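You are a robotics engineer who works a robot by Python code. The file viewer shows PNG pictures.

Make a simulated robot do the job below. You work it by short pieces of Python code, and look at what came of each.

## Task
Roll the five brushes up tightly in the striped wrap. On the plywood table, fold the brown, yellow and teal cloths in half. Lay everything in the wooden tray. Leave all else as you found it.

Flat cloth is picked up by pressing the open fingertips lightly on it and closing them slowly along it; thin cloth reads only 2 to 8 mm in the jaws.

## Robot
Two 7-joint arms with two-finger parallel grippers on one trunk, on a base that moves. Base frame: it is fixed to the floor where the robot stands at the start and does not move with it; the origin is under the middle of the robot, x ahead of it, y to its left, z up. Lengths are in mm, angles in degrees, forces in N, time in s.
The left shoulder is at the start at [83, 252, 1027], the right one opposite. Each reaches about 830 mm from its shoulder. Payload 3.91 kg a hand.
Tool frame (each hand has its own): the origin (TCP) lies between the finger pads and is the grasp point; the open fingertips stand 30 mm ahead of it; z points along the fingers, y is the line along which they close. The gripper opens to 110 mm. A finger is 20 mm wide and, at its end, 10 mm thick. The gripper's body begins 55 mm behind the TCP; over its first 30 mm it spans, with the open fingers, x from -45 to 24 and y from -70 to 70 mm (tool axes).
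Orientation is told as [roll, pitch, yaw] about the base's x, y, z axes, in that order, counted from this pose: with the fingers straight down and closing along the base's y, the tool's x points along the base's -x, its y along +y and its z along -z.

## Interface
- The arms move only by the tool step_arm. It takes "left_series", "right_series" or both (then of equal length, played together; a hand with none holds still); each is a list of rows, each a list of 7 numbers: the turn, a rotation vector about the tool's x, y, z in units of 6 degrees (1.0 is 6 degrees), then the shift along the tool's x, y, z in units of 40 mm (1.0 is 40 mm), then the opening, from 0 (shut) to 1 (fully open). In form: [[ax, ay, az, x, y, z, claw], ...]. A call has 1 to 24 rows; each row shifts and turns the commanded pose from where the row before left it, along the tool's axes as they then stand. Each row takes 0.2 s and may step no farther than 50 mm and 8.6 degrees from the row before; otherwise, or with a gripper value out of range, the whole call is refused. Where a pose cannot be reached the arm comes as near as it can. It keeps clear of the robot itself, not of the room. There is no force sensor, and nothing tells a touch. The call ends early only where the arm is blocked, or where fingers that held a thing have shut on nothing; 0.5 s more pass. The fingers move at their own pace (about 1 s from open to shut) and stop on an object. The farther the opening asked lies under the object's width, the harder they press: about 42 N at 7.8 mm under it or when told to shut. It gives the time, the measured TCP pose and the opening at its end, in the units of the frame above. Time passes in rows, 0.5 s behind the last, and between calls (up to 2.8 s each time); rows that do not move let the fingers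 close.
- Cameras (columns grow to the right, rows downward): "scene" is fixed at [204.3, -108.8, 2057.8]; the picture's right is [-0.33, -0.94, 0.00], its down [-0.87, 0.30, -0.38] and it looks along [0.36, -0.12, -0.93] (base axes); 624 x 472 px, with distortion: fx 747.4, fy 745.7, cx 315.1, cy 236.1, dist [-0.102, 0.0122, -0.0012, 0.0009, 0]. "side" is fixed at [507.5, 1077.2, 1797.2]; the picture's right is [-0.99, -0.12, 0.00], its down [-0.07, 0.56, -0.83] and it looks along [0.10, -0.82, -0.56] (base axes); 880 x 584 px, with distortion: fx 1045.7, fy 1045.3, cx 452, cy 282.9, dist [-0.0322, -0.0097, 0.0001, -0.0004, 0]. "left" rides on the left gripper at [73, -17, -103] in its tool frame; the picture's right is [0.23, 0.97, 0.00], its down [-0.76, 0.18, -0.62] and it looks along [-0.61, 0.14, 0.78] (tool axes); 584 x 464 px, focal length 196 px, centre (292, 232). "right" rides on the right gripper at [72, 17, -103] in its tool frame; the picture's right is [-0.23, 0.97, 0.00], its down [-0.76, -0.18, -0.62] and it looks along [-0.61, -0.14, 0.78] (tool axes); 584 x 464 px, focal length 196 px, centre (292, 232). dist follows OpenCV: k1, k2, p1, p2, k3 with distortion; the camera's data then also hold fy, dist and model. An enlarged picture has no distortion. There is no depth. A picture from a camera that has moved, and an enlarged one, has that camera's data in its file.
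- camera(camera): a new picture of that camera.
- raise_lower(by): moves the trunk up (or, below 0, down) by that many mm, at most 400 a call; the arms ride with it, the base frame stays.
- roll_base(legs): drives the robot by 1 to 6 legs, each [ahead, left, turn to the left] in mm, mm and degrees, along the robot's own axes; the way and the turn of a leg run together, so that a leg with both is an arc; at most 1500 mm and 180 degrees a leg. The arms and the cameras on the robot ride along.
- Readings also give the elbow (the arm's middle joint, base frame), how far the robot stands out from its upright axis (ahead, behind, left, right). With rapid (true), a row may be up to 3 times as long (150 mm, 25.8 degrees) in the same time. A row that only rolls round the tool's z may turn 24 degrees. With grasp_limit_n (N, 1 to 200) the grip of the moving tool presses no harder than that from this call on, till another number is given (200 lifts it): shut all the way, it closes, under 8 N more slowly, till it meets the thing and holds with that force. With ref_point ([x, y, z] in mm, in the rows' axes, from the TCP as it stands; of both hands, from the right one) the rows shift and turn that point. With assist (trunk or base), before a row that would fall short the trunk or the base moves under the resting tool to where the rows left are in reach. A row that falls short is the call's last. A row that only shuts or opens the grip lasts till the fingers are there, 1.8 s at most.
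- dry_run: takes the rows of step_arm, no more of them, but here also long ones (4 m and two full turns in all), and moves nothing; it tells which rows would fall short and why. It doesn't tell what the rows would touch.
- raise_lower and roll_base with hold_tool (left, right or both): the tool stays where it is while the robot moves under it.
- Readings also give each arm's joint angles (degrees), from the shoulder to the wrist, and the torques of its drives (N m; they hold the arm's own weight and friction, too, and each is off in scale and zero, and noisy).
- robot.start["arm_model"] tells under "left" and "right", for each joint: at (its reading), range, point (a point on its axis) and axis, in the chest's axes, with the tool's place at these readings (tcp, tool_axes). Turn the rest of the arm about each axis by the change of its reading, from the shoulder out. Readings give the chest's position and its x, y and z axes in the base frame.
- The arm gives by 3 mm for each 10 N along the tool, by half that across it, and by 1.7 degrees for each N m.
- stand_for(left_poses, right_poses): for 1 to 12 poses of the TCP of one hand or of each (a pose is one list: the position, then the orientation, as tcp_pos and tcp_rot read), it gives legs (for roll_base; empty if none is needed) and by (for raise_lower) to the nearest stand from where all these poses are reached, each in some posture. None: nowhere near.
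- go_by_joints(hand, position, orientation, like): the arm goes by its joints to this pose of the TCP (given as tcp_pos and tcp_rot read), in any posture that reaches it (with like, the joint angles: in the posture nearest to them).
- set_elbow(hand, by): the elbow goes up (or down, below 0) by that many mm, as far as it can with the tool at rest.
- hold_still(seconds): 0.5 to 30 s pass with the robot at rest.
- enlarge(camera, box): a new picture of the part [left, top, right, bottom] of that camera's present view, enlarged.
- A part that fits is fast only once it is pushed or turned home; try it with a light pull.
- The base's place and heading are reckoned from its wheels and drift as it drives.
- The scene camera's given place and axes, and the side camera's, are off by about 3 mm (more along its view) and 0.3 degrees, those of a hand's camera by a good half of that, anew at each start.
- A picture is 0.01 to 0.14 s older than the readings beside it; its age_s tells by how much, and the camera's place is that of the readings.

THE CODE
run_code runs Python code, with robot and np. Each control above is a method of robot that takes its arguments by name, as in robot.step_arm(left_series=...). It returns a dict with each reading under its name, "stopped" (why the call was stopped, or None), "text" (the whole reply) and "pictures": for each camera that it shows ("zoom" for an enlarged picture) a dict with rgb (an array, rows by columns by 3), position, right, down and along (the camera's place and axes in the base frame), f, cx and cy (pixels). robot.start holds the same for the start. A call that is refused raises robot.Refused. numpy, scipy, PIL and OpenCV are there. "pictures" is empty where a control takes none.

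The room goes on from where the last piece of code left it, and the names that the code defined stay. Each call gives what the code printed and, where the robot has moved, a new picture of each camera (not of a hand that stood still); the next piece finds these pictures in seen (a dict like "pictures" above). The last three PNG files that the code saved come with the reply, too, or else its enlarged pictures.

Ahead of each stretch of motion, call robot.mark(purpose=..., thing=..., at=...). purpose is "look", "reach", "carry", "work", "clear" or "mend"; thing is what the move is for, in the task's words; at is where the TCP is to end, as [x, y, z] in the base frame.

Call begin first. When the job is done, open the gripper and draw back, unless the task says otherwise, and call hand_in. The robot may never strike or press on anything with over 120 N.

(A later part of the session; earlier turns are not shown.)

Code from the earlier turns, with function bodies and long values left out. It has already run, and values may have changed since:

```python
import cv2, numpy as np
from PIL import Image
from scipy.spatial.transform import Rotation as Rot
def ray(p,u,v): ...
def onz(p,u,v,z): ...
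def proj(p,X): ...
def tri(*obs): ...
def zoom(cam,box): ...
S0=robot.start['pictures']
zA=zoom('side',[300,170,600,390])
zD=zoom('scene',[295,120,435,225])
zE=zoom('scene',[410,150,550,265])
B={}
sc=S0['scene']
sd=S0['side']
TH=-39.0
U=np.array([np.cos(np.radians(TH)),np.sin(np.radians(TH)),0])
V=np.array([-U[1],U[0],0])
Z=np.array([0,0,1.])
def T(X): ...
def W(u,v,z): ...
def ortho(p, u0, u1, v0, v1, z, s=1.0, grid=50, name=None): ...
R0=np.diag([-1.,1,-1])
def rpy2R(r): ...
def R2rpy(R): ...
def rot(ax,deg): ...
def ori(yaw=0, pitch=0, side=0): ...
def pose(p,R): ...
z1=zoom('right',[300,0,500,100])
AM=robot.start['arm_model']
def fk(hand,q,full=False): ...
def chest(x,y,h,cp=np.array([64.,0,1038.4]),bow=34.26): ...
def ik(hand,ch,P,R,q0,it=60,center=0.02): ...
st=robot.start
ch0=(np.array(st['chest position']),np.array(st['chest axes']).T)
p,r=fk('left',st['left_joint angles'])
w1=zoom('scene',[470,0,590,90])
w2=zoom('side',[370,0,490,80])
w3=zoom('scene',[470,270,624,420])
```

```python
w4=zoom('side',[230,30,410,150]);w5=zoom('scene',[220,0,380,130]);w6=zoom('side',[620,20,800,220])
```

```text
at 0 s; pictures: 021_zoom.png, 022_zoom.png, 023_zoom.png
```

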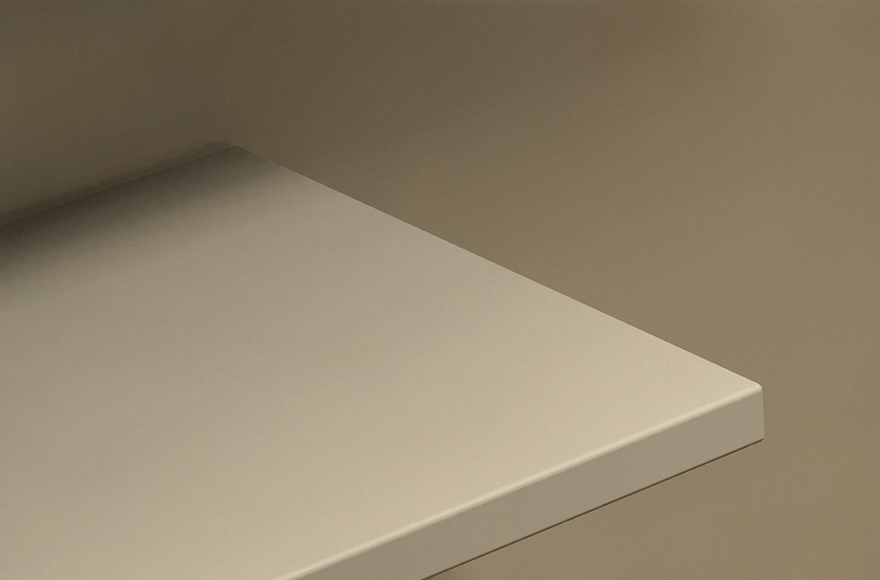

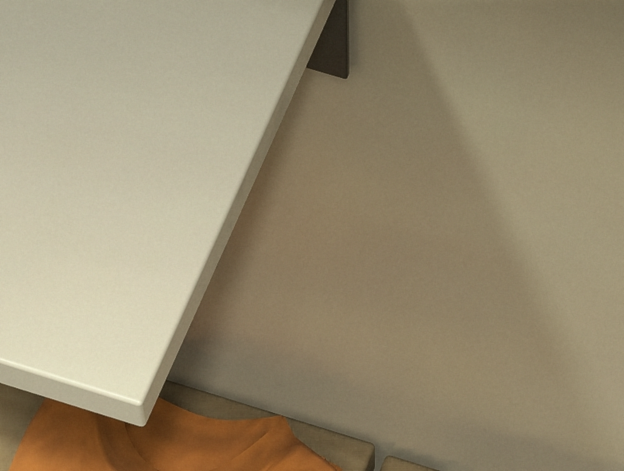

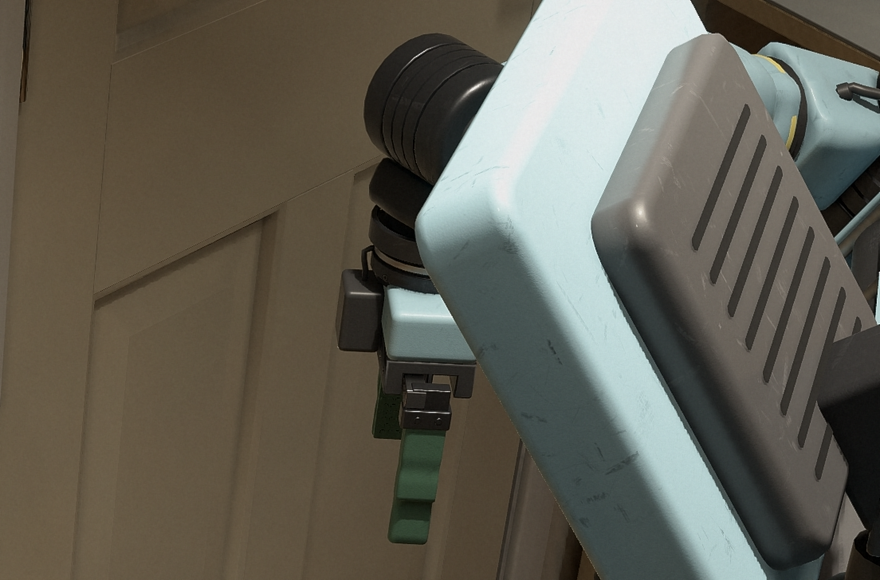

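```python
for o in [((w1,162,188),(w2,385,80)),((w1,376,250),(w2,577,14)),((w1,95,264),(w2,346,265)),((w1,372,345),(w2,606,175))]:
    X,e=tri(*o);print(T(X),e)
X,e=tri((w5,143,403),(w4,761,386));print('shelf top',T(X),e)
X2,e=tri((w5,145,426),(w4,764,438));print('shelf bot',T(X2),e)
print('rear',T(onz(w4,236,146,X[2])))
print('skirt',T(onz(w3,240,185,0)),T(onz(w3,320,192,0)))
# gripper profile from side camera
P=np.array(st['right_tcp_pos']);Rr=rpy2R(st['right_tcp_rot'])
im=w6['rgb'].copy()
for pt in [(0,60,30),(10,65,30),(-10,65,30),(0,-60,30),(0,70,-55),(24,70,-55),(-45,70,-55),(0,70,-85),(0,0,-190)]:
    u,v=proj(w6,P+Rr@np.array(pt))[0];cv2.circle(im,(int(u),int(v)),3,(255,0,0),-1)
Image.fromarray(im).save('a.png')
im=S0['right']['rgb'].copy()
for pt in [(10,55,30),(-10,55,30),(10,65,30),(10,-55,30),(-10,-55,30),(10,-65,30),(10,55,0),(10,-55,0),(10,55,-30),(10,-55,-30),(24,70,-55),(24,-70,-55),(24,70,-85),(24,-70,-85)]:
    u,v=proj(S0['right'],P+Rr@np.array(pt))[0];cv2.circle(im,(int(u),int(v)),2,(255,0,0),-1)
Image.fromarray(cv2.resize(im,None,fx=2,fy=2)).save('b.png')
```

```text
[ 943.2   21.2 1196.1] [2.5, 2.5]
[ 943.1  -40.2 1196.4] [2.8, 2.8]
[ 945.3   31.9 1154.2] [2.9, 2.9]
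[ 944.5  -51.  1154.5] [2.7, 2.7]
shelf top [ 707.2  308.  1190.5] [2.5, 2.5]
shelf bot [ 706.5  308.2 1174.8] [2.5, 2.5]
rear [ 957.   308.3 1190.5]
skirt [ 937.9 -297.8    0. ] [ 956.6 -369.3    0. ]
at 0 s; pictures: a.png, b.png
```

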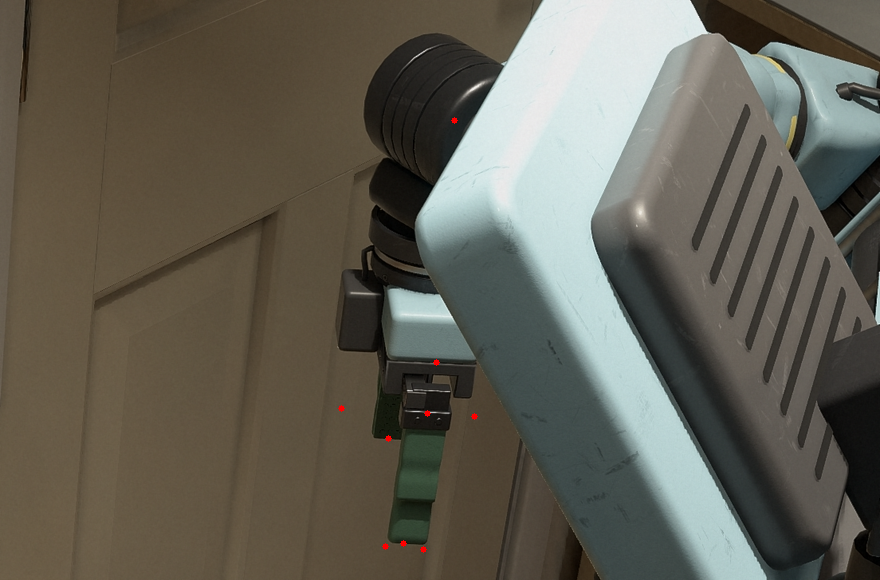

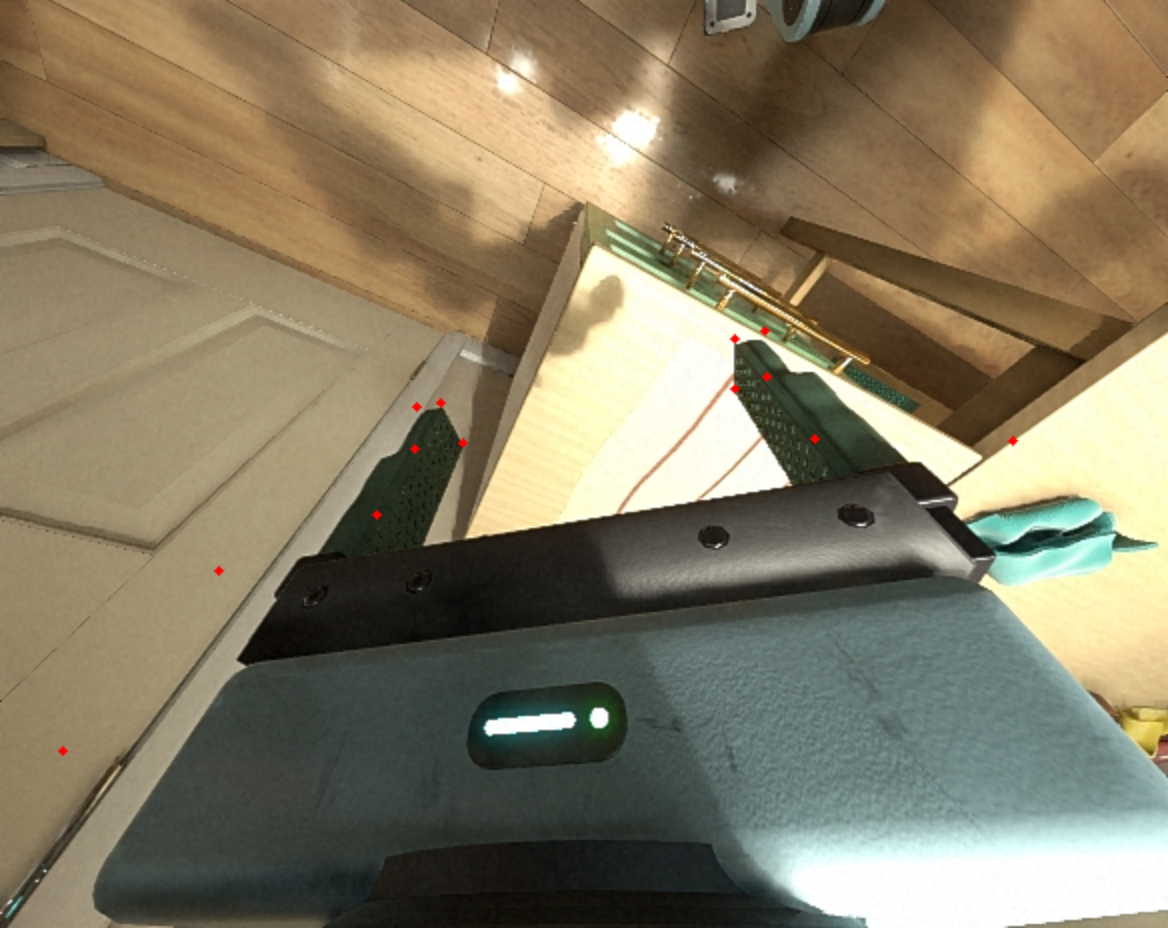

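```python
from scipy.interpolate import PchipInterpolator, CubicHermiteSpline
CMD={};LAST={'r':robot.start}
def sync(r,hands=('left','right')):
    for h in hands:
        CMD[h]=[np.array(r[h+'_tcp_pos'],float),rpy2R(r[h+'_tcp_rot']),CMD[h][2] if h in CMD else 110.]
def tip(h,r=None):
    r=r or LAST['r'];return T(np.array(r[h+'_tcp_pos'])+rpy2R(r[h+'_tcp_rot'])[:,2]*30)
def rep(r):
    LAST['r']=r
    if r.get('stopped'): print('STOPPED',r['stopped'])
    for h in ('left','right'):
        e=np.array(r[h+'_tcp_pos'])-CMD[h][0];a=np.degrees(Rot.from_matrix(rpy2R(r[h+'_tcp_rot'])@CMD[h][1].T).as_rotvec())
        print(h,'tip',tip(h,r),'w',r[h+'_grip_width'],'err',T(e),T(a),'elb',T(r[h+'_elbow']).round(0),'q',np.round(r[h+'_joint angles']).astype(int).tolist())
    print('t',r['clock'],'chest',T(r['chest position']))
def drive(legs,**k):
    r=robot.roll_base(legs=[[float(x) for x in l] for l in legs],**k);sync(r);rep(r);x,y,h=r['robot x, y, heading'];print('base',T([x,y,0]),h,r['stands out']);return r
sync(robot.start)
tgt=W(210,-20,0)-np.array([2.1,3.1,0]);th=np.radians(TH)
a=rot(Z,-TH/2)@tgt/(np.sin(th/2)/(th/2));print(a)
robot.mark(purpose='reach',thing='brushes',at=[float(x) for x in W(650,173,1023)])
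r=drive([[a[0],a[1],TH]])
print(r['text'])
```

```text
[194.1 -94.4   0. ]
left tip [653.8 164.7 993.1] w 109.9 err [0. 0. 0.] [0. 0. 0.] elb [ 525.  437. 1145.] q [152, 45, -90, 112, -64, 100, -110]
right tip [ 498.  -470.3  967.8] w 109.9 err [0. 0. 0.] [0. 0. 0.] elb [ 221. -593. 1118.] q [86, 112, -27, 131, -62, 100, -150]
t 2.6 chest [ 278.7  -27.6 1038.4]
base [212.2 -29.1   0. ] -39.1 [490.0, 320.0, 530.0, 640.0]
clock: 2.6
left_tcp_pos: [611.8, -283.5, 1023.1]
left_tcp_rot: [0.0, 0.1, -38.6]
left_grip_width: 109.9
left_joint angles: [151.5, 44.7, -89.8, 112.0, -64.4, 100.4, -109.8]
left_joint torques: [14.7, 0.39, 6.26, -3.71, -0.01, 0.12, 0.2]
left_elbow: [682.9, 8.8, 1144.9]
right_tcp_pos: [90.9, -678.7, 997.8]
right_tcp_rot: [-0.2, -0.4, -39.4]
right_grip_width: 109.9
right_joint angles: [86.0, 112.2, -26.7, 131.2, -62.0, 100.2, -150.4]
right_joint torques: [1.71, 7.7, 6.84, -2.78, 0.01, 0.08, -0.01]
right_elbow: [-201.1, -599.9, 1118.0]
trunk travel left (down, up): [-288.0, 227.0]
robot x, y, heading: [146.6, -156.1, -39.1]
stands out: [490.0, 320.0, 530.0, 640.0]
chest position: [199.2, -196.8, 1038.4]
chest axes: [[0.6415, -0.5209, -0.5631], [0.6305, 0.7762, 0.0002], [0.437, -0.3552, 0.8264]]
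at 3 s; pictures: scene, right, left, side
```

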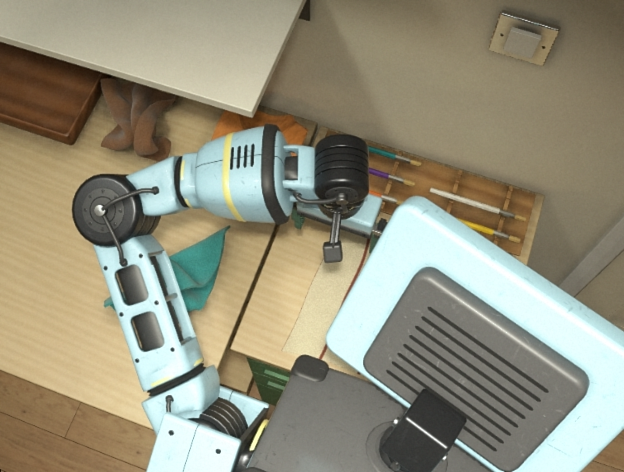

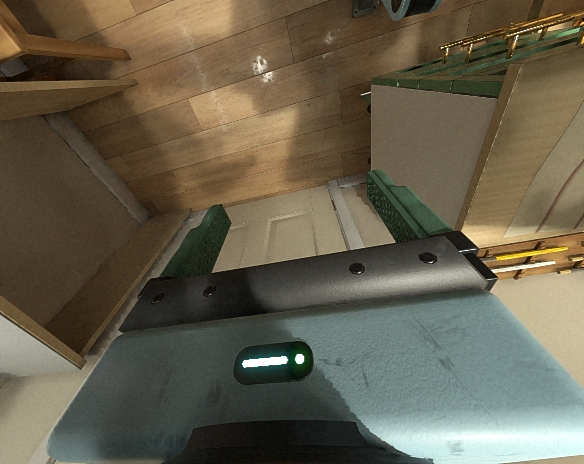

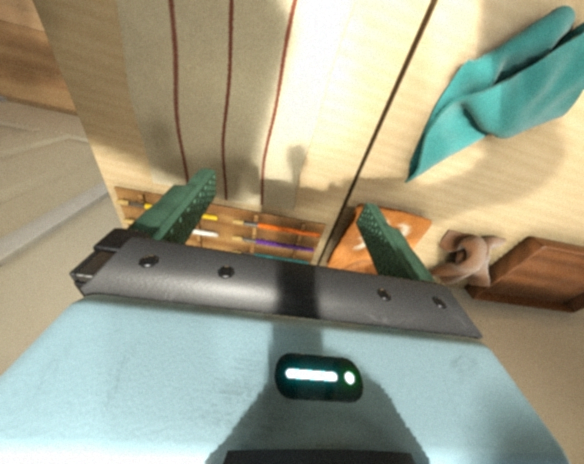

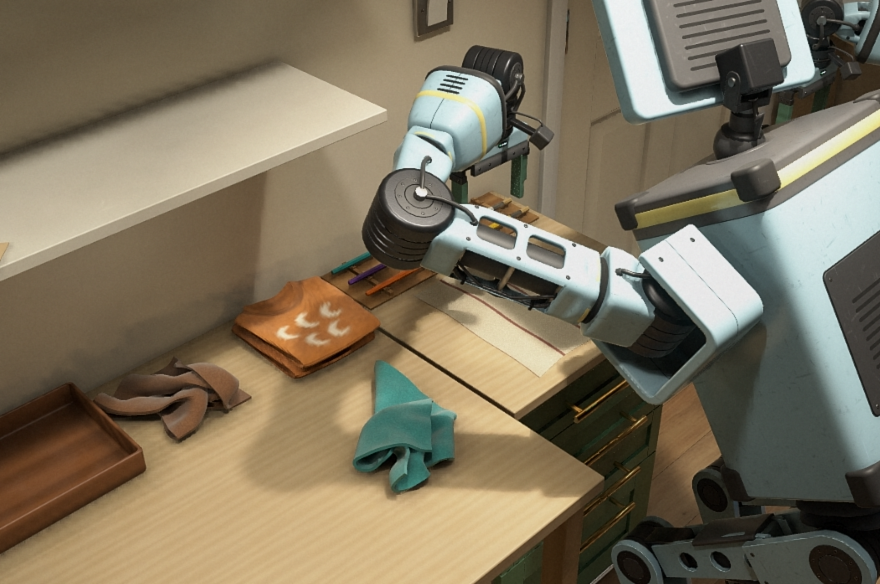

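```python
def K(u,v,z,R=None,g=None,t=None,stop=False,off=30):
    # key for the fingertip centre (off mm ahead of the TCP), table frame
    return dict(p=W(u,v,z),R=R,g=g,t=t,stop=stop,off=off)
def _prep(h,keys):
    p,R,g=CMD[h];off=keys[-1]['off'];P=[p+R[:,2]*off];Rs=[R];G=[g];S=[True]
    for k in keys:
        R=k['R'] if k['R'] is not None else Rs[-1]
        P.append(k['p']+R[:,2]*(off-k['off']));Rs.append(R);G.append(k['g'] if k['g'] is not None else G[-1]);S.append(k['stop'])
    S[-1]=True
    return np.array(P),Rs,np.array(G,float),S,off
def _spl(t,Y,S):
    d=PchipInterpolator(t,Y,axis=0).derivative()(t)
    for i,s in enumerate(S):
        if s:d[i]=0
    return CubicHermiteSpline(t,Y,d,axis=0)
def plan(left=None,right=None,v=30,w=5.5):
    hs={h:k for h,k in (('left',left),('right',right)) if k}
    D={h:_prep(h,k) for h,k in hs.items()};ts={}
    for h,(P,Rs,G,S,off) in D.items():
        dt=[]
        for i,k in enumerate(hs[h]):
            a=np.degrees(Rot.from_matrix(Rs[i].T@Rs[i+1]).magnitude())
            dt.append(k['t'] if k['t'] else max(np.linalg.norm(P[i+1]-P[i])/v,a/w,abs(G[i+1]-G[i])/22,1))
        ts[h]=np.array(dt,float)
    if len(hs)==2 and len(left)==len(right):
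        m=np.maximum(ts['left'],ts['right']);ts={h:m for h in hs}
    for sc_ in np.arange(1,4,.05):
        tt={h:np.r_[0,np.cumsum(np.maximum(1,np.round(d*sc_)))] for h,d in ts.items()};N=int(max(t[-1] for t in tt.values()));out={};ok=True
        for h,(P,Rs,G,S,off) in D.items():
            t=tt[h];x=np.minimum(np.arange(1,N+1),t[-1]);Rm=Rs[len(Rs)//2]
            pp=_spl(t,P,S)(x);rv=_spl(t,np.array([Rot.from_matrix(Rm.T@R).as_rotvec() for R in Rs]),S)(x);gg=np.interp(x,t,G)
            p,R,g=CMD[h];rows=[];poses=[]
            for a,b,c in zip(pp,rv,gg):
                Rn=Rm@Rot.from_rotvec(b).as_matrix();pn=a-Rn[:,2]*off
                dr=np.degrees(Rot.from_matrix(R.T@Rn).as_rotvec());dp=R.T@(pn-p)
                if np.linalg.norm(dr)>8.5 or np.linalg.norm(dp)>49.5: ok=False
                rows.append([float(y) for y in list(dr/6)+list(dp/40)+[min(1,max(0,c/110))]]);poses.append([pn,Rn,float(c)]);p,R=pn,Rn
            out[h]=(rows,poses)
        if ok:return out
    raise Exception('no timing')
def dry(pl):
    n=len(next(iter(pl.values()))[0]);k=int(np.ceil(n/24));a={}
    for h,(rows,poses) in pl.items():
        if k==1:a[h+'_series']=rows;continue
        p,R,g=CMD[h];rr=[]
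        for i in sorted(set(list(range(k-1,n,k))+[n-1]))[-24:]:
            pn,Rn,c=poses[i];rr.append([float(y) for y in list(np.degrees(Rot.from_matrix(R.T@Rn).as_rotvec())/6)+list(R.T@(pn-p)/40)+[min(1,max(0,c/110))]]);p,R=pn,Rn
        a[h+'_series']=rr
    r=robot.dry_run(**a);print('dry',n,'rows:',r['text']);return r
def run(pl,quiet=False,**kw):
    n=len(next(iter(pl.values()))[0]);k=int(np.ceil(n/24));cuts=kw.pop('cuts',None) or [int(round(n*i/k)) for i in range(k+1)]
    for a,b in zip(cuts[:-1],cuts[1:]):
        r=robot.step_arm(**{h+'_series':x[0][a:b] for h,x in pl.items()},**kw)
        for h,x in pl.items():CMD[h]=list(x[1][b-1])
        LAST['r']=r
        if r.get('stopped'):
            rep(r);sync(r,list(pl));raise Exception('stopped: '+str(r['stopped']))
    if not quiet:rep(r)
    return r
def go(left=None,right=None,v=30,w=5.5,**kw): return run(plan(left,right,v,w),**kw)
def mark(purpose,thing,u,v,z): robot.mark(purpose=purpose,thing=thing,at=[round(float(x),1) for x in W(u,v,z)])
OL=ori(90,25,0);OR=ori(-90,25,0)
pl=plan(left=[K(795,172,875,OL,30)],right=[K(660,-230,940,ori(-50,15,0),70),K(795,-60,875,OR,30)])
d=dry(pl);print(d.keys())
```

```text
dry 18 rows: right hand would fall short: row 14, 15, 16, 17, 18 (row 14: joint 2 at its end (1 is at the shoulder); short by 19.0 mm and 3.0 degrees; another posture of the arm reaches the last pose; with assist the robot looks for a place from which the rows are in reach)
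dict_keys(['stopped', 'text', 'right hand would fall short', 'pictures'])
at 3 s; pictures: scene, side
```

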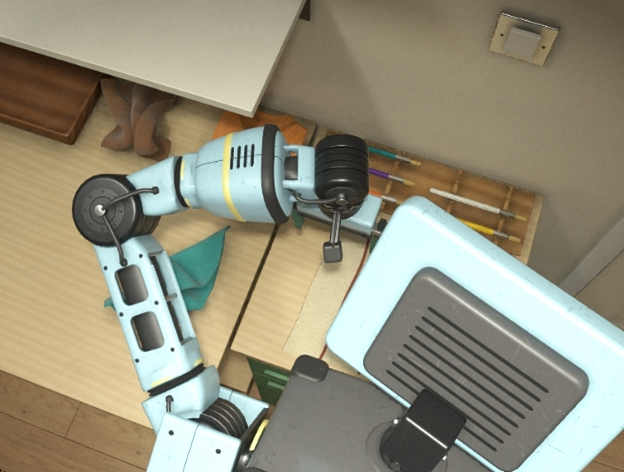

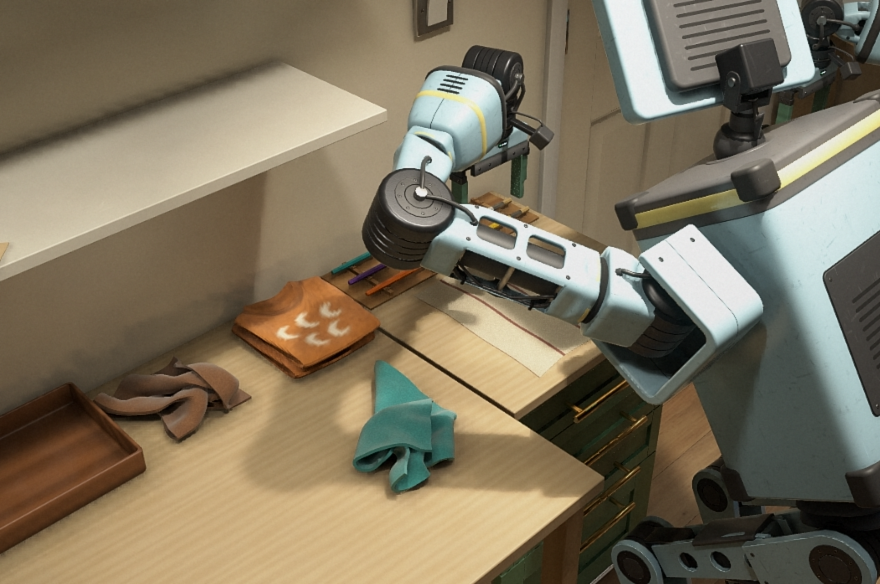

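```python
def chn(r=None):
    r=r or LAST['r'];return np.array(r['chest position']),np.array(r['chest axes']).T
ch=chn()
P=W(795,-60,875)-OR[:,2]*30
q1,e1,e2,el=ik('right',ch,P,OR,[127,20,-102,106,-121,78,2]);print(q1,e1,e2,T(el))
q0=np.array(LAST['r']['right_joint angles'])
for f in np.linspace(0,1,9):
    p,R,pts,_=fk('right',q0+(q1-q0)*f,True);print(T(ch[0]+ch[1]@(p+R[:,2]*30)).round(0),T(ch[1]@R[:,2])*10,T(ch[0]+ch[1]@pts[3]).round(0))
for via in [K(600,-400,900,ori(-45,10,0),70),K(520,-250,950,ori(-45,10,0),70),K(700,-400,900,ori(-45,10,0),70),K(600,-330,850,ori(-45,30,0),70)]:
    dry(plan(right=[via,K(795,-60,875,OR,30)]))
```

```text
[ 133.9   18.3  -93.6   98.1 -105.7   83.8   -9. ] 2.4376897724790244e-13 1.4909649092975623e-14 [ 615.8 -356.3 1079.6]
[ 498. -470.  967.] [  0.1  -0.  -10. ] [ 222. -593. 1118.]
[ 550. -454.  940.] [ 0.6  1.1 -9.9] [ 271. -610. 1071.]
[ 604. -423.  916.] [ 0.9  2.  -9.8] [ 329. -612. 1034.]
[ 655. -376.  897.] [ 1.1  2.5 -9.6] [ 393. -599. 1010.]
[ 700. -318.  884.] [ 1.2  2.5 -9.6] [ 456. -571. 1001.]
[ 736. -253.  877.] [ 1.5  2.2 -9.6] [ 514. -531. 1006.]
[ 763. -185.  873.] [ 2.   1.6 -9.7] [ 562. -480. 1023.]
[ 782. -120.  872.] [ 2.9  0.8 -9.5] [ 597. -421. 1049.]
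[795. -60. 875.] [ 4.2  0.  -9.1] [ 616. -356. 1080.]
dry 21 rows: every row is in reach
dry 19 rows: right hand would fall short: row 5, 6, 7, 8, 9, 10, 18, 19 (row 5: joint 4 at its end (1 is at the shoulder); short by 37.0 mm and 7.0 degrees; another posture of the arm reaches the last pose; with assist the robot looks for a place from which the rows are in reach)
dry 20 rows: every row is in reach
dry 21 rows: right hand would fall short: row 6, 7, 8, 9, 10, 11, 12, 13, 14, 15, 16, 17, 18, 19, 20, 21 (row 6: joint 4 at its end (1 is at the shoulder); short by 25.0 mm and 7.0 degrees; another posture of the arm reaches the last pose; with assist the robot looks for a place from which the rows are in reach)
at 3 s; pictures: scene, side
```

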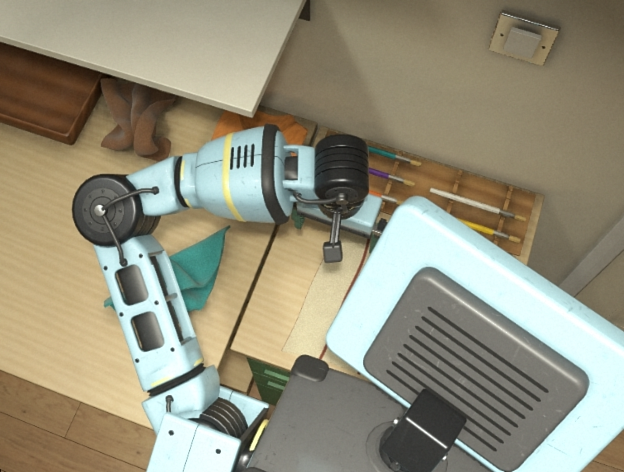

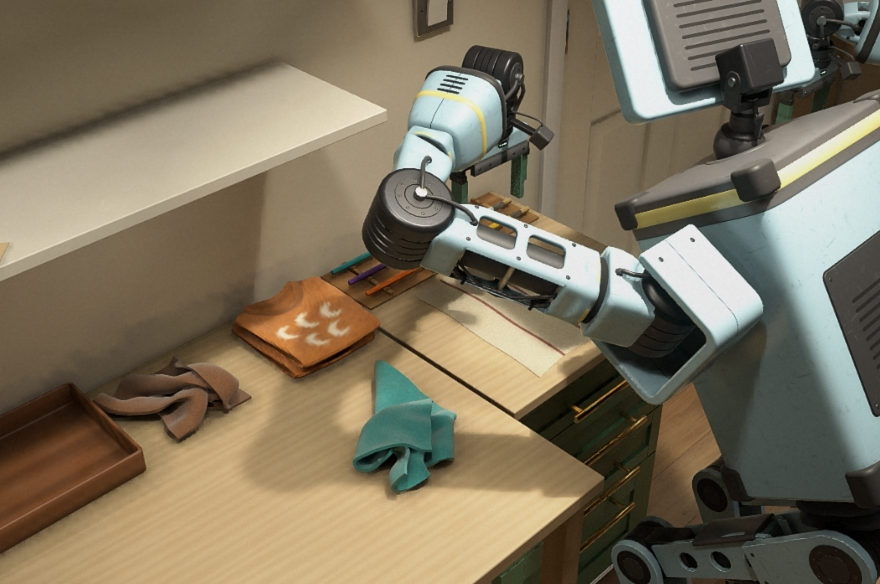

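```python
pl=plan(left=[K(795,170,875,OL,30,t=17)],right=[K(650,-390,905,ori(-45,10,0),70),K(795,-52,875,OR,30)])
d=dry(pl)
if 'every row' in d['text']:
    mark('reach','orange and yellow brushes',783,170,902);run(pl)
```

```text
dry 20 rows: every row is in reach
left tip [795.1 169.4 874.7] w 29.9 err [ 0.2 -0.6 -0.3] [-0.   0.1 -0. ] elb [ 547.  435. 1093.] q [140, 44, -102, 111, -103, 76, -21]
right tip [795.4 -52.3 874.8] w 29.9 err [ 0.3 -0.2 -0.3] [-0.2 -0.2 -0.1] elb [ 622. -341.  999.] q [118, 15, -74, 97, -120, 99, -15]
t 6.9 chest [ 278.6  -27.5 1038.9]
at 7 s; pictures: scene, right, left, side
```

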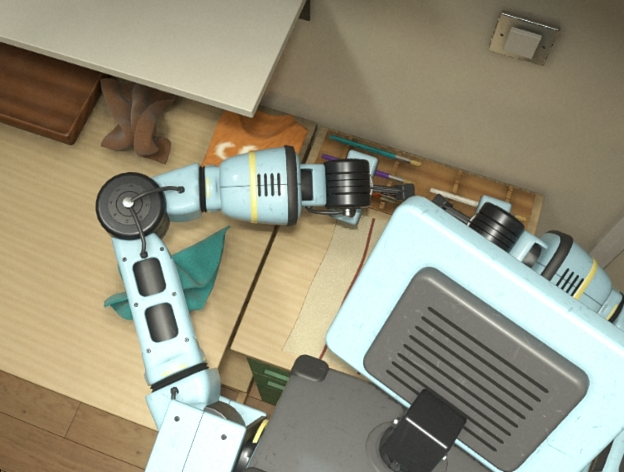

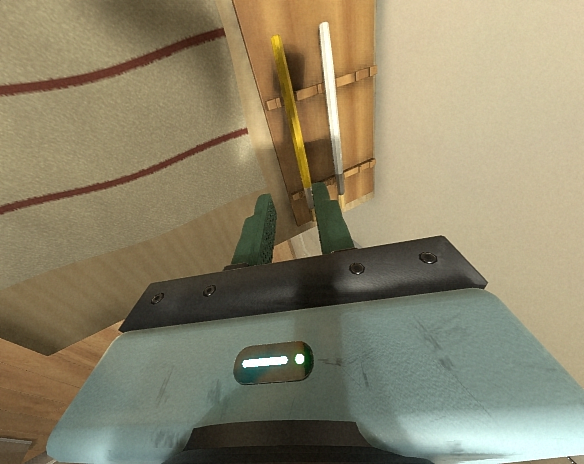

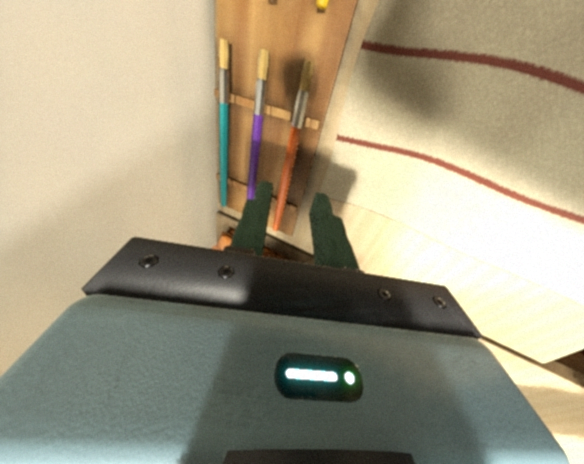

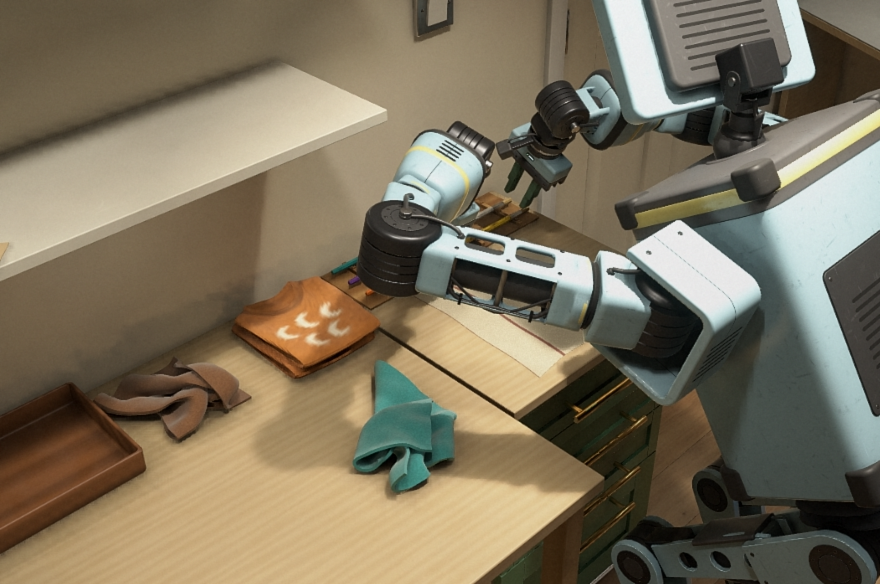

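```python
P1={k:v for k,v in seen.items()}
zl=zoom('left',[160,0,450,240]);zr=zoom('right',[150,0,440,240])
```

```text
at 7 s; pictures: 036_zoom.png, 037_zoom.png
```

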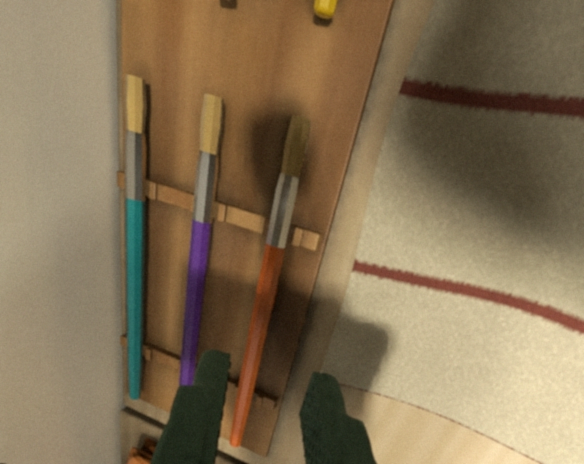

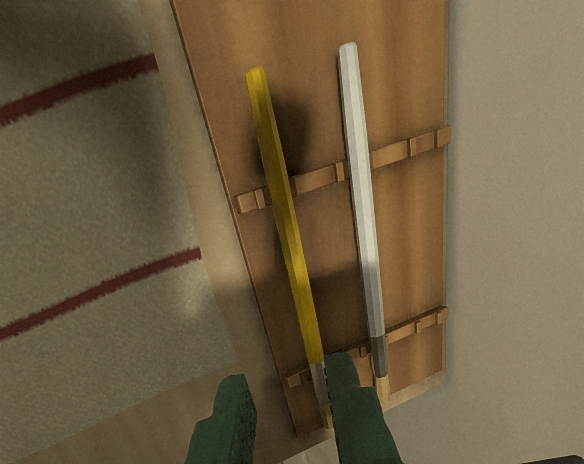

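```python
F={'teal':tri((zA,285,194),(zD,447,165))[0],'purple':tri((zA,329,219),(zD,416,254))[0],'orange':tri((zA,377,244),(zD,384,344))[0],'white':tri((zA,553,102),(zE,390,251))[0],'yellow':tri((zA,599,126),(zE,366,338))[0]}
for n in F:print(n,T(F[n]))
s1=np.array([695.6,-393.9,788]);s2=np.array([655.1,-451.8,787.6]);s3=np.array([603.8,-501.1,788])
def fitoff(p,obs):
    A=np.zeros((3,3));b=np.zeros(3);L=[]
    for X,u,v in obs:
        o,d=ray(p,u,v);M=np.eye(3)-np.outer(d,d);A+=M;b+=M@(o-X);L.append((M,o,X))
    t=np.linalg.solve(A,b);return T(t),[round(float(np.linalg.norm(M@(X+t-o))),1) for M,o,X in L]
print('left',fitoff(zl,[(B['teal'][0],135,398),(B['teal'][1],135,76),(B['purple'][1],213,96),(B['orange'][1],300,117),(B['orange'][0],236,445),(F['teal'],135,199),(F['purple'],202,222),(F['orange'],275,246),(s1,354,266),(s2,401,87),(B['yellow'][0],324,15)]))
print('right',fitoff(zr,[(B['yellow'][0],255,70),(B['white'][0],348,44),(F['white'],377,337),(F['yellow'],316,363),(s2,158,61),(s3,201,253)]))
print('s2 by hands',T(tri((zl,401,87),(zr,158,61))[0]),tri((zl,401,87),(zr,158,61))[1],T(s2))
print('yellow end by hands',T(tri((zl,324,15),(zr,255,70))[0]),T(B['yellow'][0]))
# brush diameters
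for z,a,b in [(zr,(358,240),(377,238)),(zr,(340,52),(357,50)),(zr,(368,337),(385,336)),(zr,(283,245),(303,241))]:
    o,d1=ray(z,*a);o,d2=ray(z,*b);X=onz(z,*a,805);print(np.linalg.norm(d1-d2)*np.linalg.norm(X-o))
```

```text
teal [917.2 130.9 804.4]
purple [872.8 130.7 804.4]
orange [827.1 130.2 805.9]
white [872.9 -84.6 806.7]
yellow [828.5 -85.3 805.4]
left (array([ 6.3,  5.8, -5.8]), [2.5, 0.3, 1.1, 1.7, 3.1, 0.8, 0.6, 0.7, 1.9, 1.9, 0.3])
right (array([15.2, -2. , -3.3]), [1.3, 0.7, 0.5, 0.1, 1.0, 0.7])
s2 by hands [810.2  62.6 761.7] [4.5, 4.5] [793.4  61.2 787.6]
yellow end by hands [847.3  49.6 780.6] [829.3  48.1 803.8]
10.03089850856232
7.127421888802255
10.410669023471277
10.168944915368765
at 7 s; pictures: none, as the robot has not moved
```

```python
OFF={'left':np.array([6.3,5.8,-5.8]),'right':np.array([15.2,-2,-3.3])}
def KH(h,u,v,z,R=None,g=None,e=0,**k):
    # room (fixed camera) coordinates -> this arm's reckoning; e: fingertip runs this far past the point
    p=np.array([u,v,z],float)+OFF[h]
    if e: p=p+e*T(R[:,2])
    return K(*p,R,g,**k)
mark('reach','orange and yellow brushes',823,172,822)
go(left=[KH('left',828,168,804.7,OL,22,e=-14,t=5)],right=[KH('right',829,-47,804.9,OR,22,e=-14,t=5)])
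zl2=zoom('left',[220,100,370,260]);zr2=zoom('right',[215,100,365,260])
```

```text
left tip [828.4 173.  811.7] w 22.1 err [ 0.1 -0.8  0.1] [0.1 0.2 0. ] elb [ 563.  422. 1064.] q [134, 41, -106, 104, -108, 69, -23]
right tip [838.7 -49.9 814. ] w 20.9 err [ 0.4 -1.  -0.3] [0.1 0.1 0.1] elb [ 621. -330.  972.] q [114, 14, -78, 87, -124, 90, -21]
t 8.5 chest [ 278.7  -27.7 1037.5]
at 9 s; pictures: scene, right, left, side, 039_zoom.png, 040_zoom.png
```

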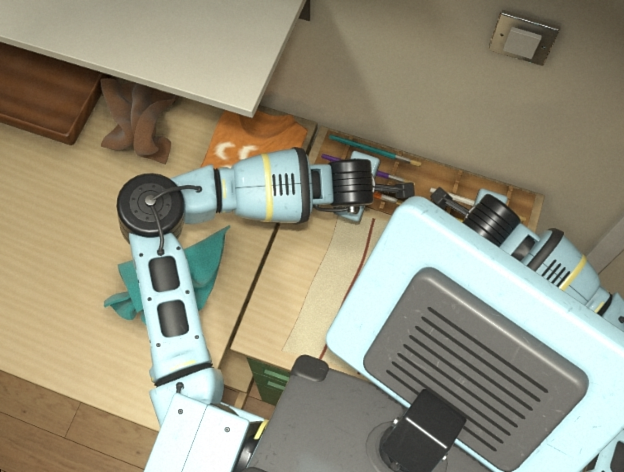

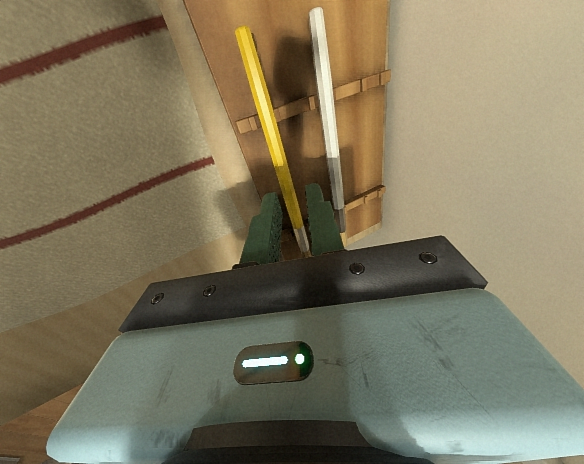

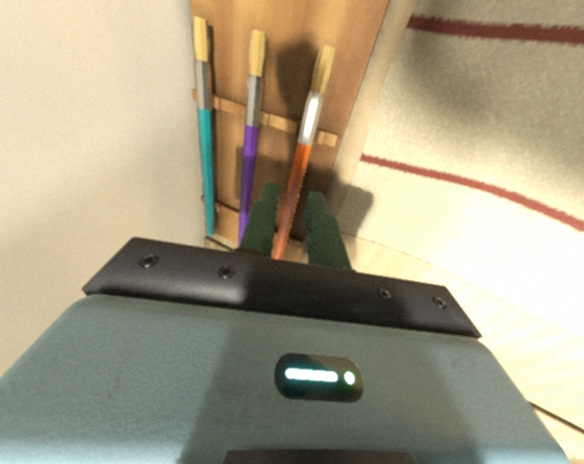

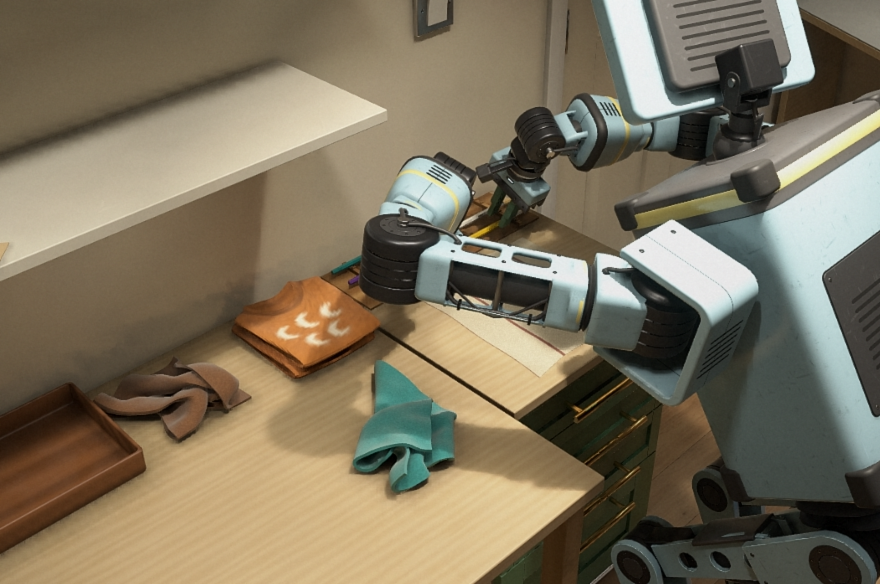

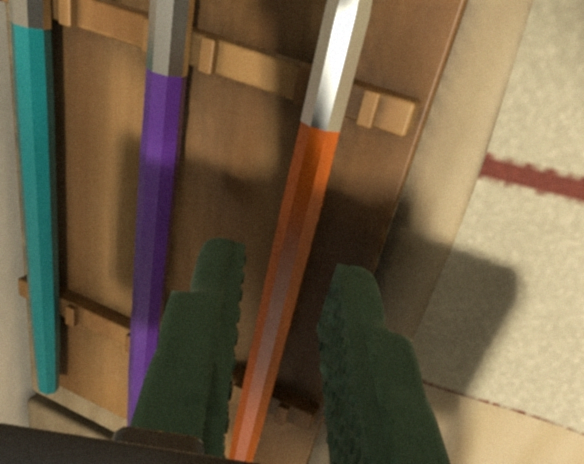

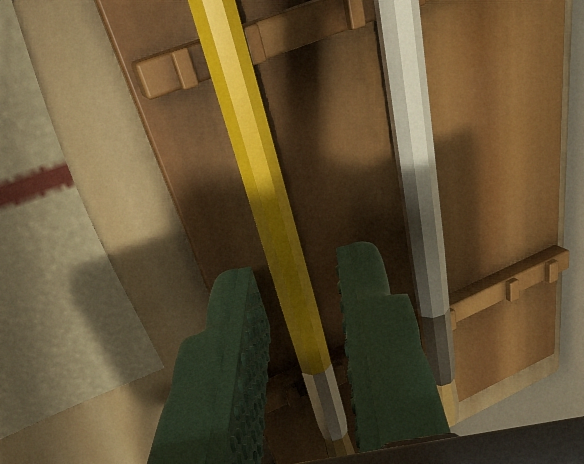

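```python
P2=dict(seen)
for n,a,b in [('teal',(135,199),(33,26)),('purple',(202,222),(165,74)),('orange',(275,246),(320,127))]:
    X,e=tri((zl,*a),(zl2,*b));print(n,T(X),e,T(X)-T(F[n]))
X,e=tri((zl,354,266),(zl2,484,166));print('s1',T(X),e,T(X)-T(s1))
for n,a,b in [('white',(377,337),(435,316)),('yellow',(316,363),(316,371))]:
    X,e=tri((zr,*a),(zr2,*b));print(n,T(X),e,T(X)-T(F[n]))
X,e=tri((zr,201,253),(zr2,71,174));print('s3',T(X),e,T(X)-T(s3))
X,e=tri((zr,158,61),(P2['right'],164,22));print('s2',T(X),e,T(X)-T(s2))
X,e=tri((zr,255,70),(P2['right'],243,28));print('yend',T(X),e,T(X)-T(B['yellow'][0]))
print('left',fitoff(zl2,[(F['teal'],33,26),(F['purple'],165,74),(F['orange'],320,127),(s1,484,166),(B['teal'][0],47,391)]))
print('right',fitoff(zr2,[(F['white'],435,316),(F['yellow'],316,371),(s3,71,174),(np.array([565.2,-550.8,787]),164,366)]))
def overlay(z,pts,name,s=1):
    im=cv2.resize(z['rgb'],None,fx=s,fy=s) if s!=1 else z['rgb'].copy()
    for X in pts:
        u,v=proj(z,X)[0];cv2.circle(im,(int(round((u+.5)*s)),int(round((v+.5)*s))),2,(255,0,255),-1)
    if name:Image.fromarray(im).save(name)
    return im
def fing(h,r=None):
    r=r or LAST['r'];P=np.array(r[h+'_tcp_pos']);R=rpy2R(r[h+'_tcp_rot']);w=r[h+'_grip_width']/2
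    return [P+R@np.array([x,s*(w+t),z]) for x,t,z in [(10,0,30),(10,10,30),(-10,0,30),(10,0,0)] for s in(1,-1)]
Image.fromarray(np.hstack([overlay(zl2,fing('left'),None),overlay(zr2,fing('right'),None)])).save('a.png')
```

```text
teal [933.7 140.1 786.4] [0.2, 0.2] [ 16.5   9.2 -18.1]
purple [881.8 138.  794. ] [0.0, 0.0] [  9.    7.3 -10.3]
orange [834.  135.7 799.9] [0.3, 0.3] [ 6.9  5.5 -6. ]
s1 [795.3 135.5 781. ] [0.2, 0.2] [ 6.8  3.9 -7. ]
white [890.  -88.6 800.5] [0.4, 0.4] [17.1 -3.9 -6.2]
yellow [843.7 -87.4 801.2] [0.4, 0.4] [15.1 -2.1 -4.2]
s3 [800.3 -11.4 784.5] [0.5, 0.5] [15.7 -2.  -3.5]
s2 [807.   56.6 793.4] [0.2, 0.2] [13.5 -4.5  5.8]
yend [840.4  46.  807.4] [0.1, 0.1] [11.2 -2.1  3.6]
left (array([ 5.9,  5.7, -6.3]), [0.8, 0.6, 0.9, 2.3, 2.0])
right (array([15.1, -1.6, -4.1]), [0.4, 0.4, 0.5, 0.7])
at 9 s; pictures: a.png
```

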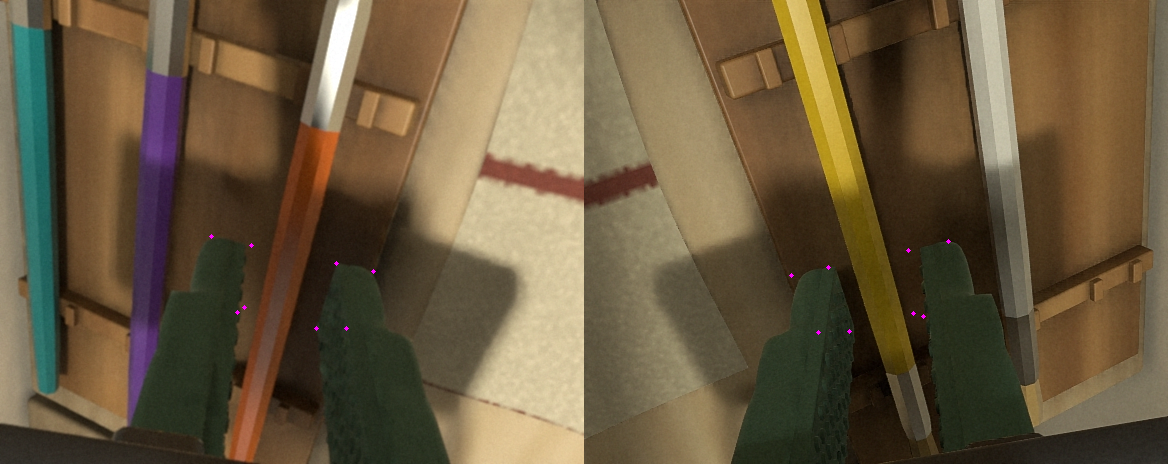

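```python
OFF={'left':np.array([5.4,5.7,-6.4]),'right':np.array([12.9,-1.8,-4.8])}
CAMFIX={'left':0.6,'right':-2.3}
def fix(p,h,room=True):
    q=dict(p);q['position']=np.array(p['position'])+CAMFIX[h]*np.array(p['right'])-(W(*OFF[h]) if room else 0);return q
def hz(h,box): return fix(zoom(h,box),h)
def grip(left=None,right=None,n=1,**kw):
    a={}
    for h,g in (('left',left),('right',right)):
        if g is not None:a[h+'_series']=[[0,0,0,0,0,0,g/110]]*n;CMD[h][2]=g
    r=robot.step_arm(**a,**kw);rep(r);return r
mark('reach','orange and yellow brushes',822,174,822)
go(left=[KH('left',828,168,804.7,OL,22,e=4.5,t=3)],right=[KH('right',829,-47,804.9,OR,22,e=4.5,t=3)])
grip(0,0,grasp_limit_n=15)
mark('carry','orange brush',700,68,850)
go(left=[KH('left',820,168,830,t=3),KH('left',765,160,850,t=3)],right=[KH('right',821,-50,830,t=3),KH('right',780,-130,865,t=4)])
zl2=hz('left',[190,40,400,260]);zr2=hz('right',[190,40,400,260])
```

```text
left tip [834.8 173.3 794.6] w 22.1 err [-0.4 -0.5  0.4] [0.2 0.2 0. ] elb [ 566.  418. 1055.] q [132, 41, -106, 102, -110, 67, -23]
right tip [843.6 -49.3 796.7] w 21.2 err [-0.1 -0.5  0.7] [-0.   0.2  0.1] elb [ 620. -327.  964.] q [112, 13, -79, 85, -126, 88, -21]
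t 9.5 chest [ 278.5  -27.6 1037.6]
left tip [834.7 173.3 794.5] w 9.7 err [-0.5 -0.5  0.3] [0.2 0.2 0. ] elb [ 566.  418. 1055.] q [132, 41, -106, 102, -110, 67, -23]
right tip [843.6 -49.9 796.3] w 9.7 err [-0.1 -1.1  0.3] [-0.   0.2  0.1] elb [ 620. -327.  964.] q [112, 13, -79, 85, -126, 88, -21]
t 10.8 chest [ 278.7  -27.5 1037.5]
left tip [770.2 165.5 843.8] w 9.7 err [-0.1 -0.2  0.2] [-0.   0.1 -0. ] elb [ 545.  441. 1081.] q [138, 46, -104, 117, -107, 75, -15]
right tip [ 792.8 -132.1  860.7] w 9.7 err [-0.1 -0.3  0.5] [-0.1 -0.1  0.1] elb [ 598. -414.  989.] q [115, 29, -74, 106, -119, 97, -19]
t 12.7 chest [ 278.6  -27.5 1039. ]
at 13 s; pictures: scene, right, left, side, 045_zoom.png, 046_zoom.png
```

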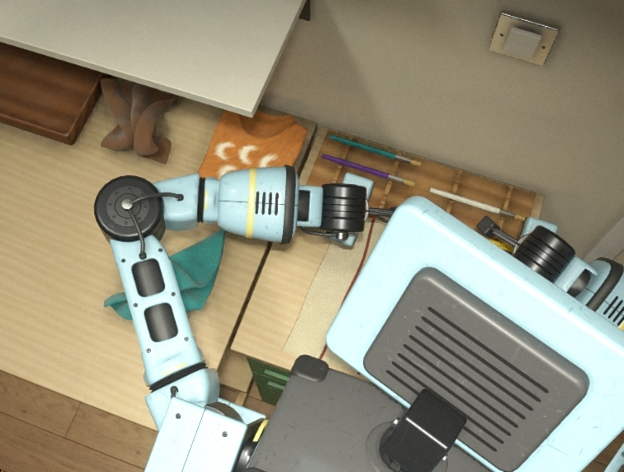

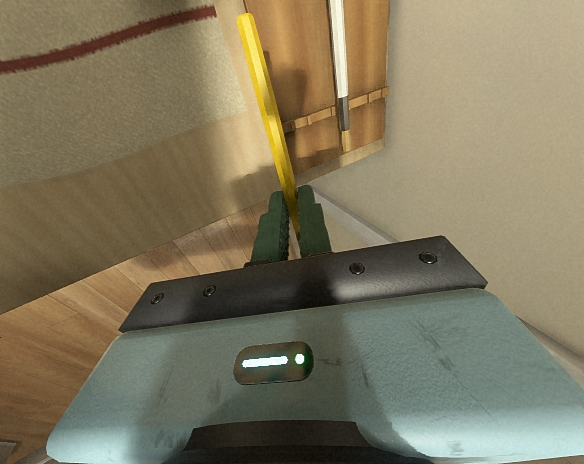

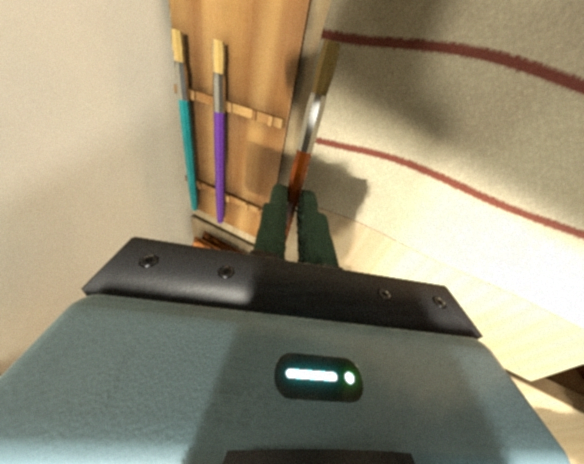

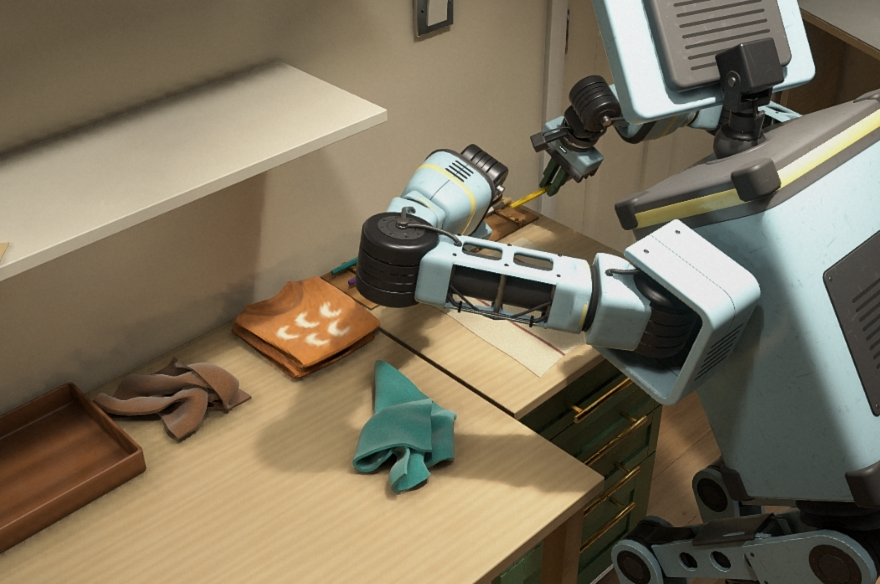

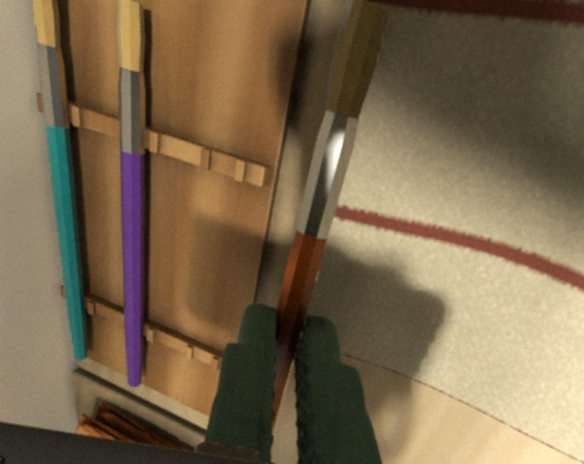

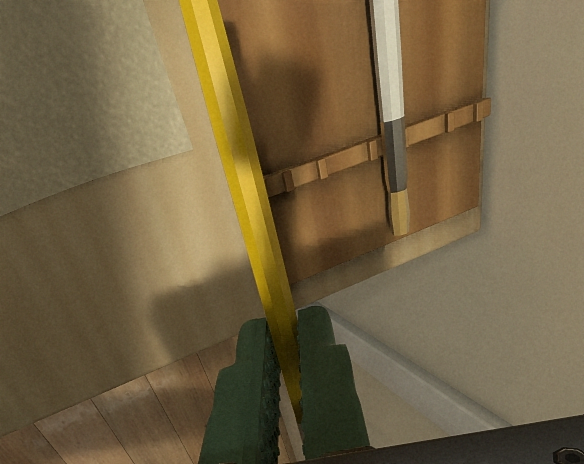

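```python
mark('carry','orange brush',705,62,820)
go(left=[KH('left',712,66,820,OL,e=4.5,t=5),KH('left',710,56.5,798.5,OL,e=4.5,t=4)])
mark('clear','orange brush',690,62,850)
go(left=[KH('left',710,56.5,799.5,OL,18,e=4.5,t=1,stop=True),KH('left',710,56.5,800,OL,18,e=4.5,t=2,stop=True),KH('left',710,58,800,OL,18,e=-25,t=3)])
zl2=hz('left',[170,0,420,260])
```

```text
left tip [717.1  61.7 787.3] w 9.7 err [-0.1 -0.5 -0.7] [ 0.   0.1 -0.1] elb [ 599.  360. 1061.] q [133, 29, -106, 121, -116, 78, 7]
right tip [ 792.6 -132.3  860.4] w 9.7 err [-0.3 -0.4  0.2] [-0.1 -0.   0.1] elb [ 598. -415.  987.] q [116, 29, -73, 106, -118, 97, -19]
t 14.8 chest [ 278.9  -27.5 1037. ]
left tip [704.4  63.3 816. ] w 17.7 err [-0.5 -0.4 -0.2] [-0.   0.  -0.1] elb [ 594.  366. 1076.] q [135, 30, -104, 124, -112, 80, 7]
right tip [ 792.5 -132.2  860.4] w 9.7 err [-0.4 -0.4  0.2] [-0.1 -0.   0.1] elb [ 598. -415.  987.] q [116, 29, -73, 106, -118, 97, -19]
t 16.6 chest [ 278.7  -27.5 1037.1]
at 17 s; pictures: scene, left, side, 050_zoom.png
```

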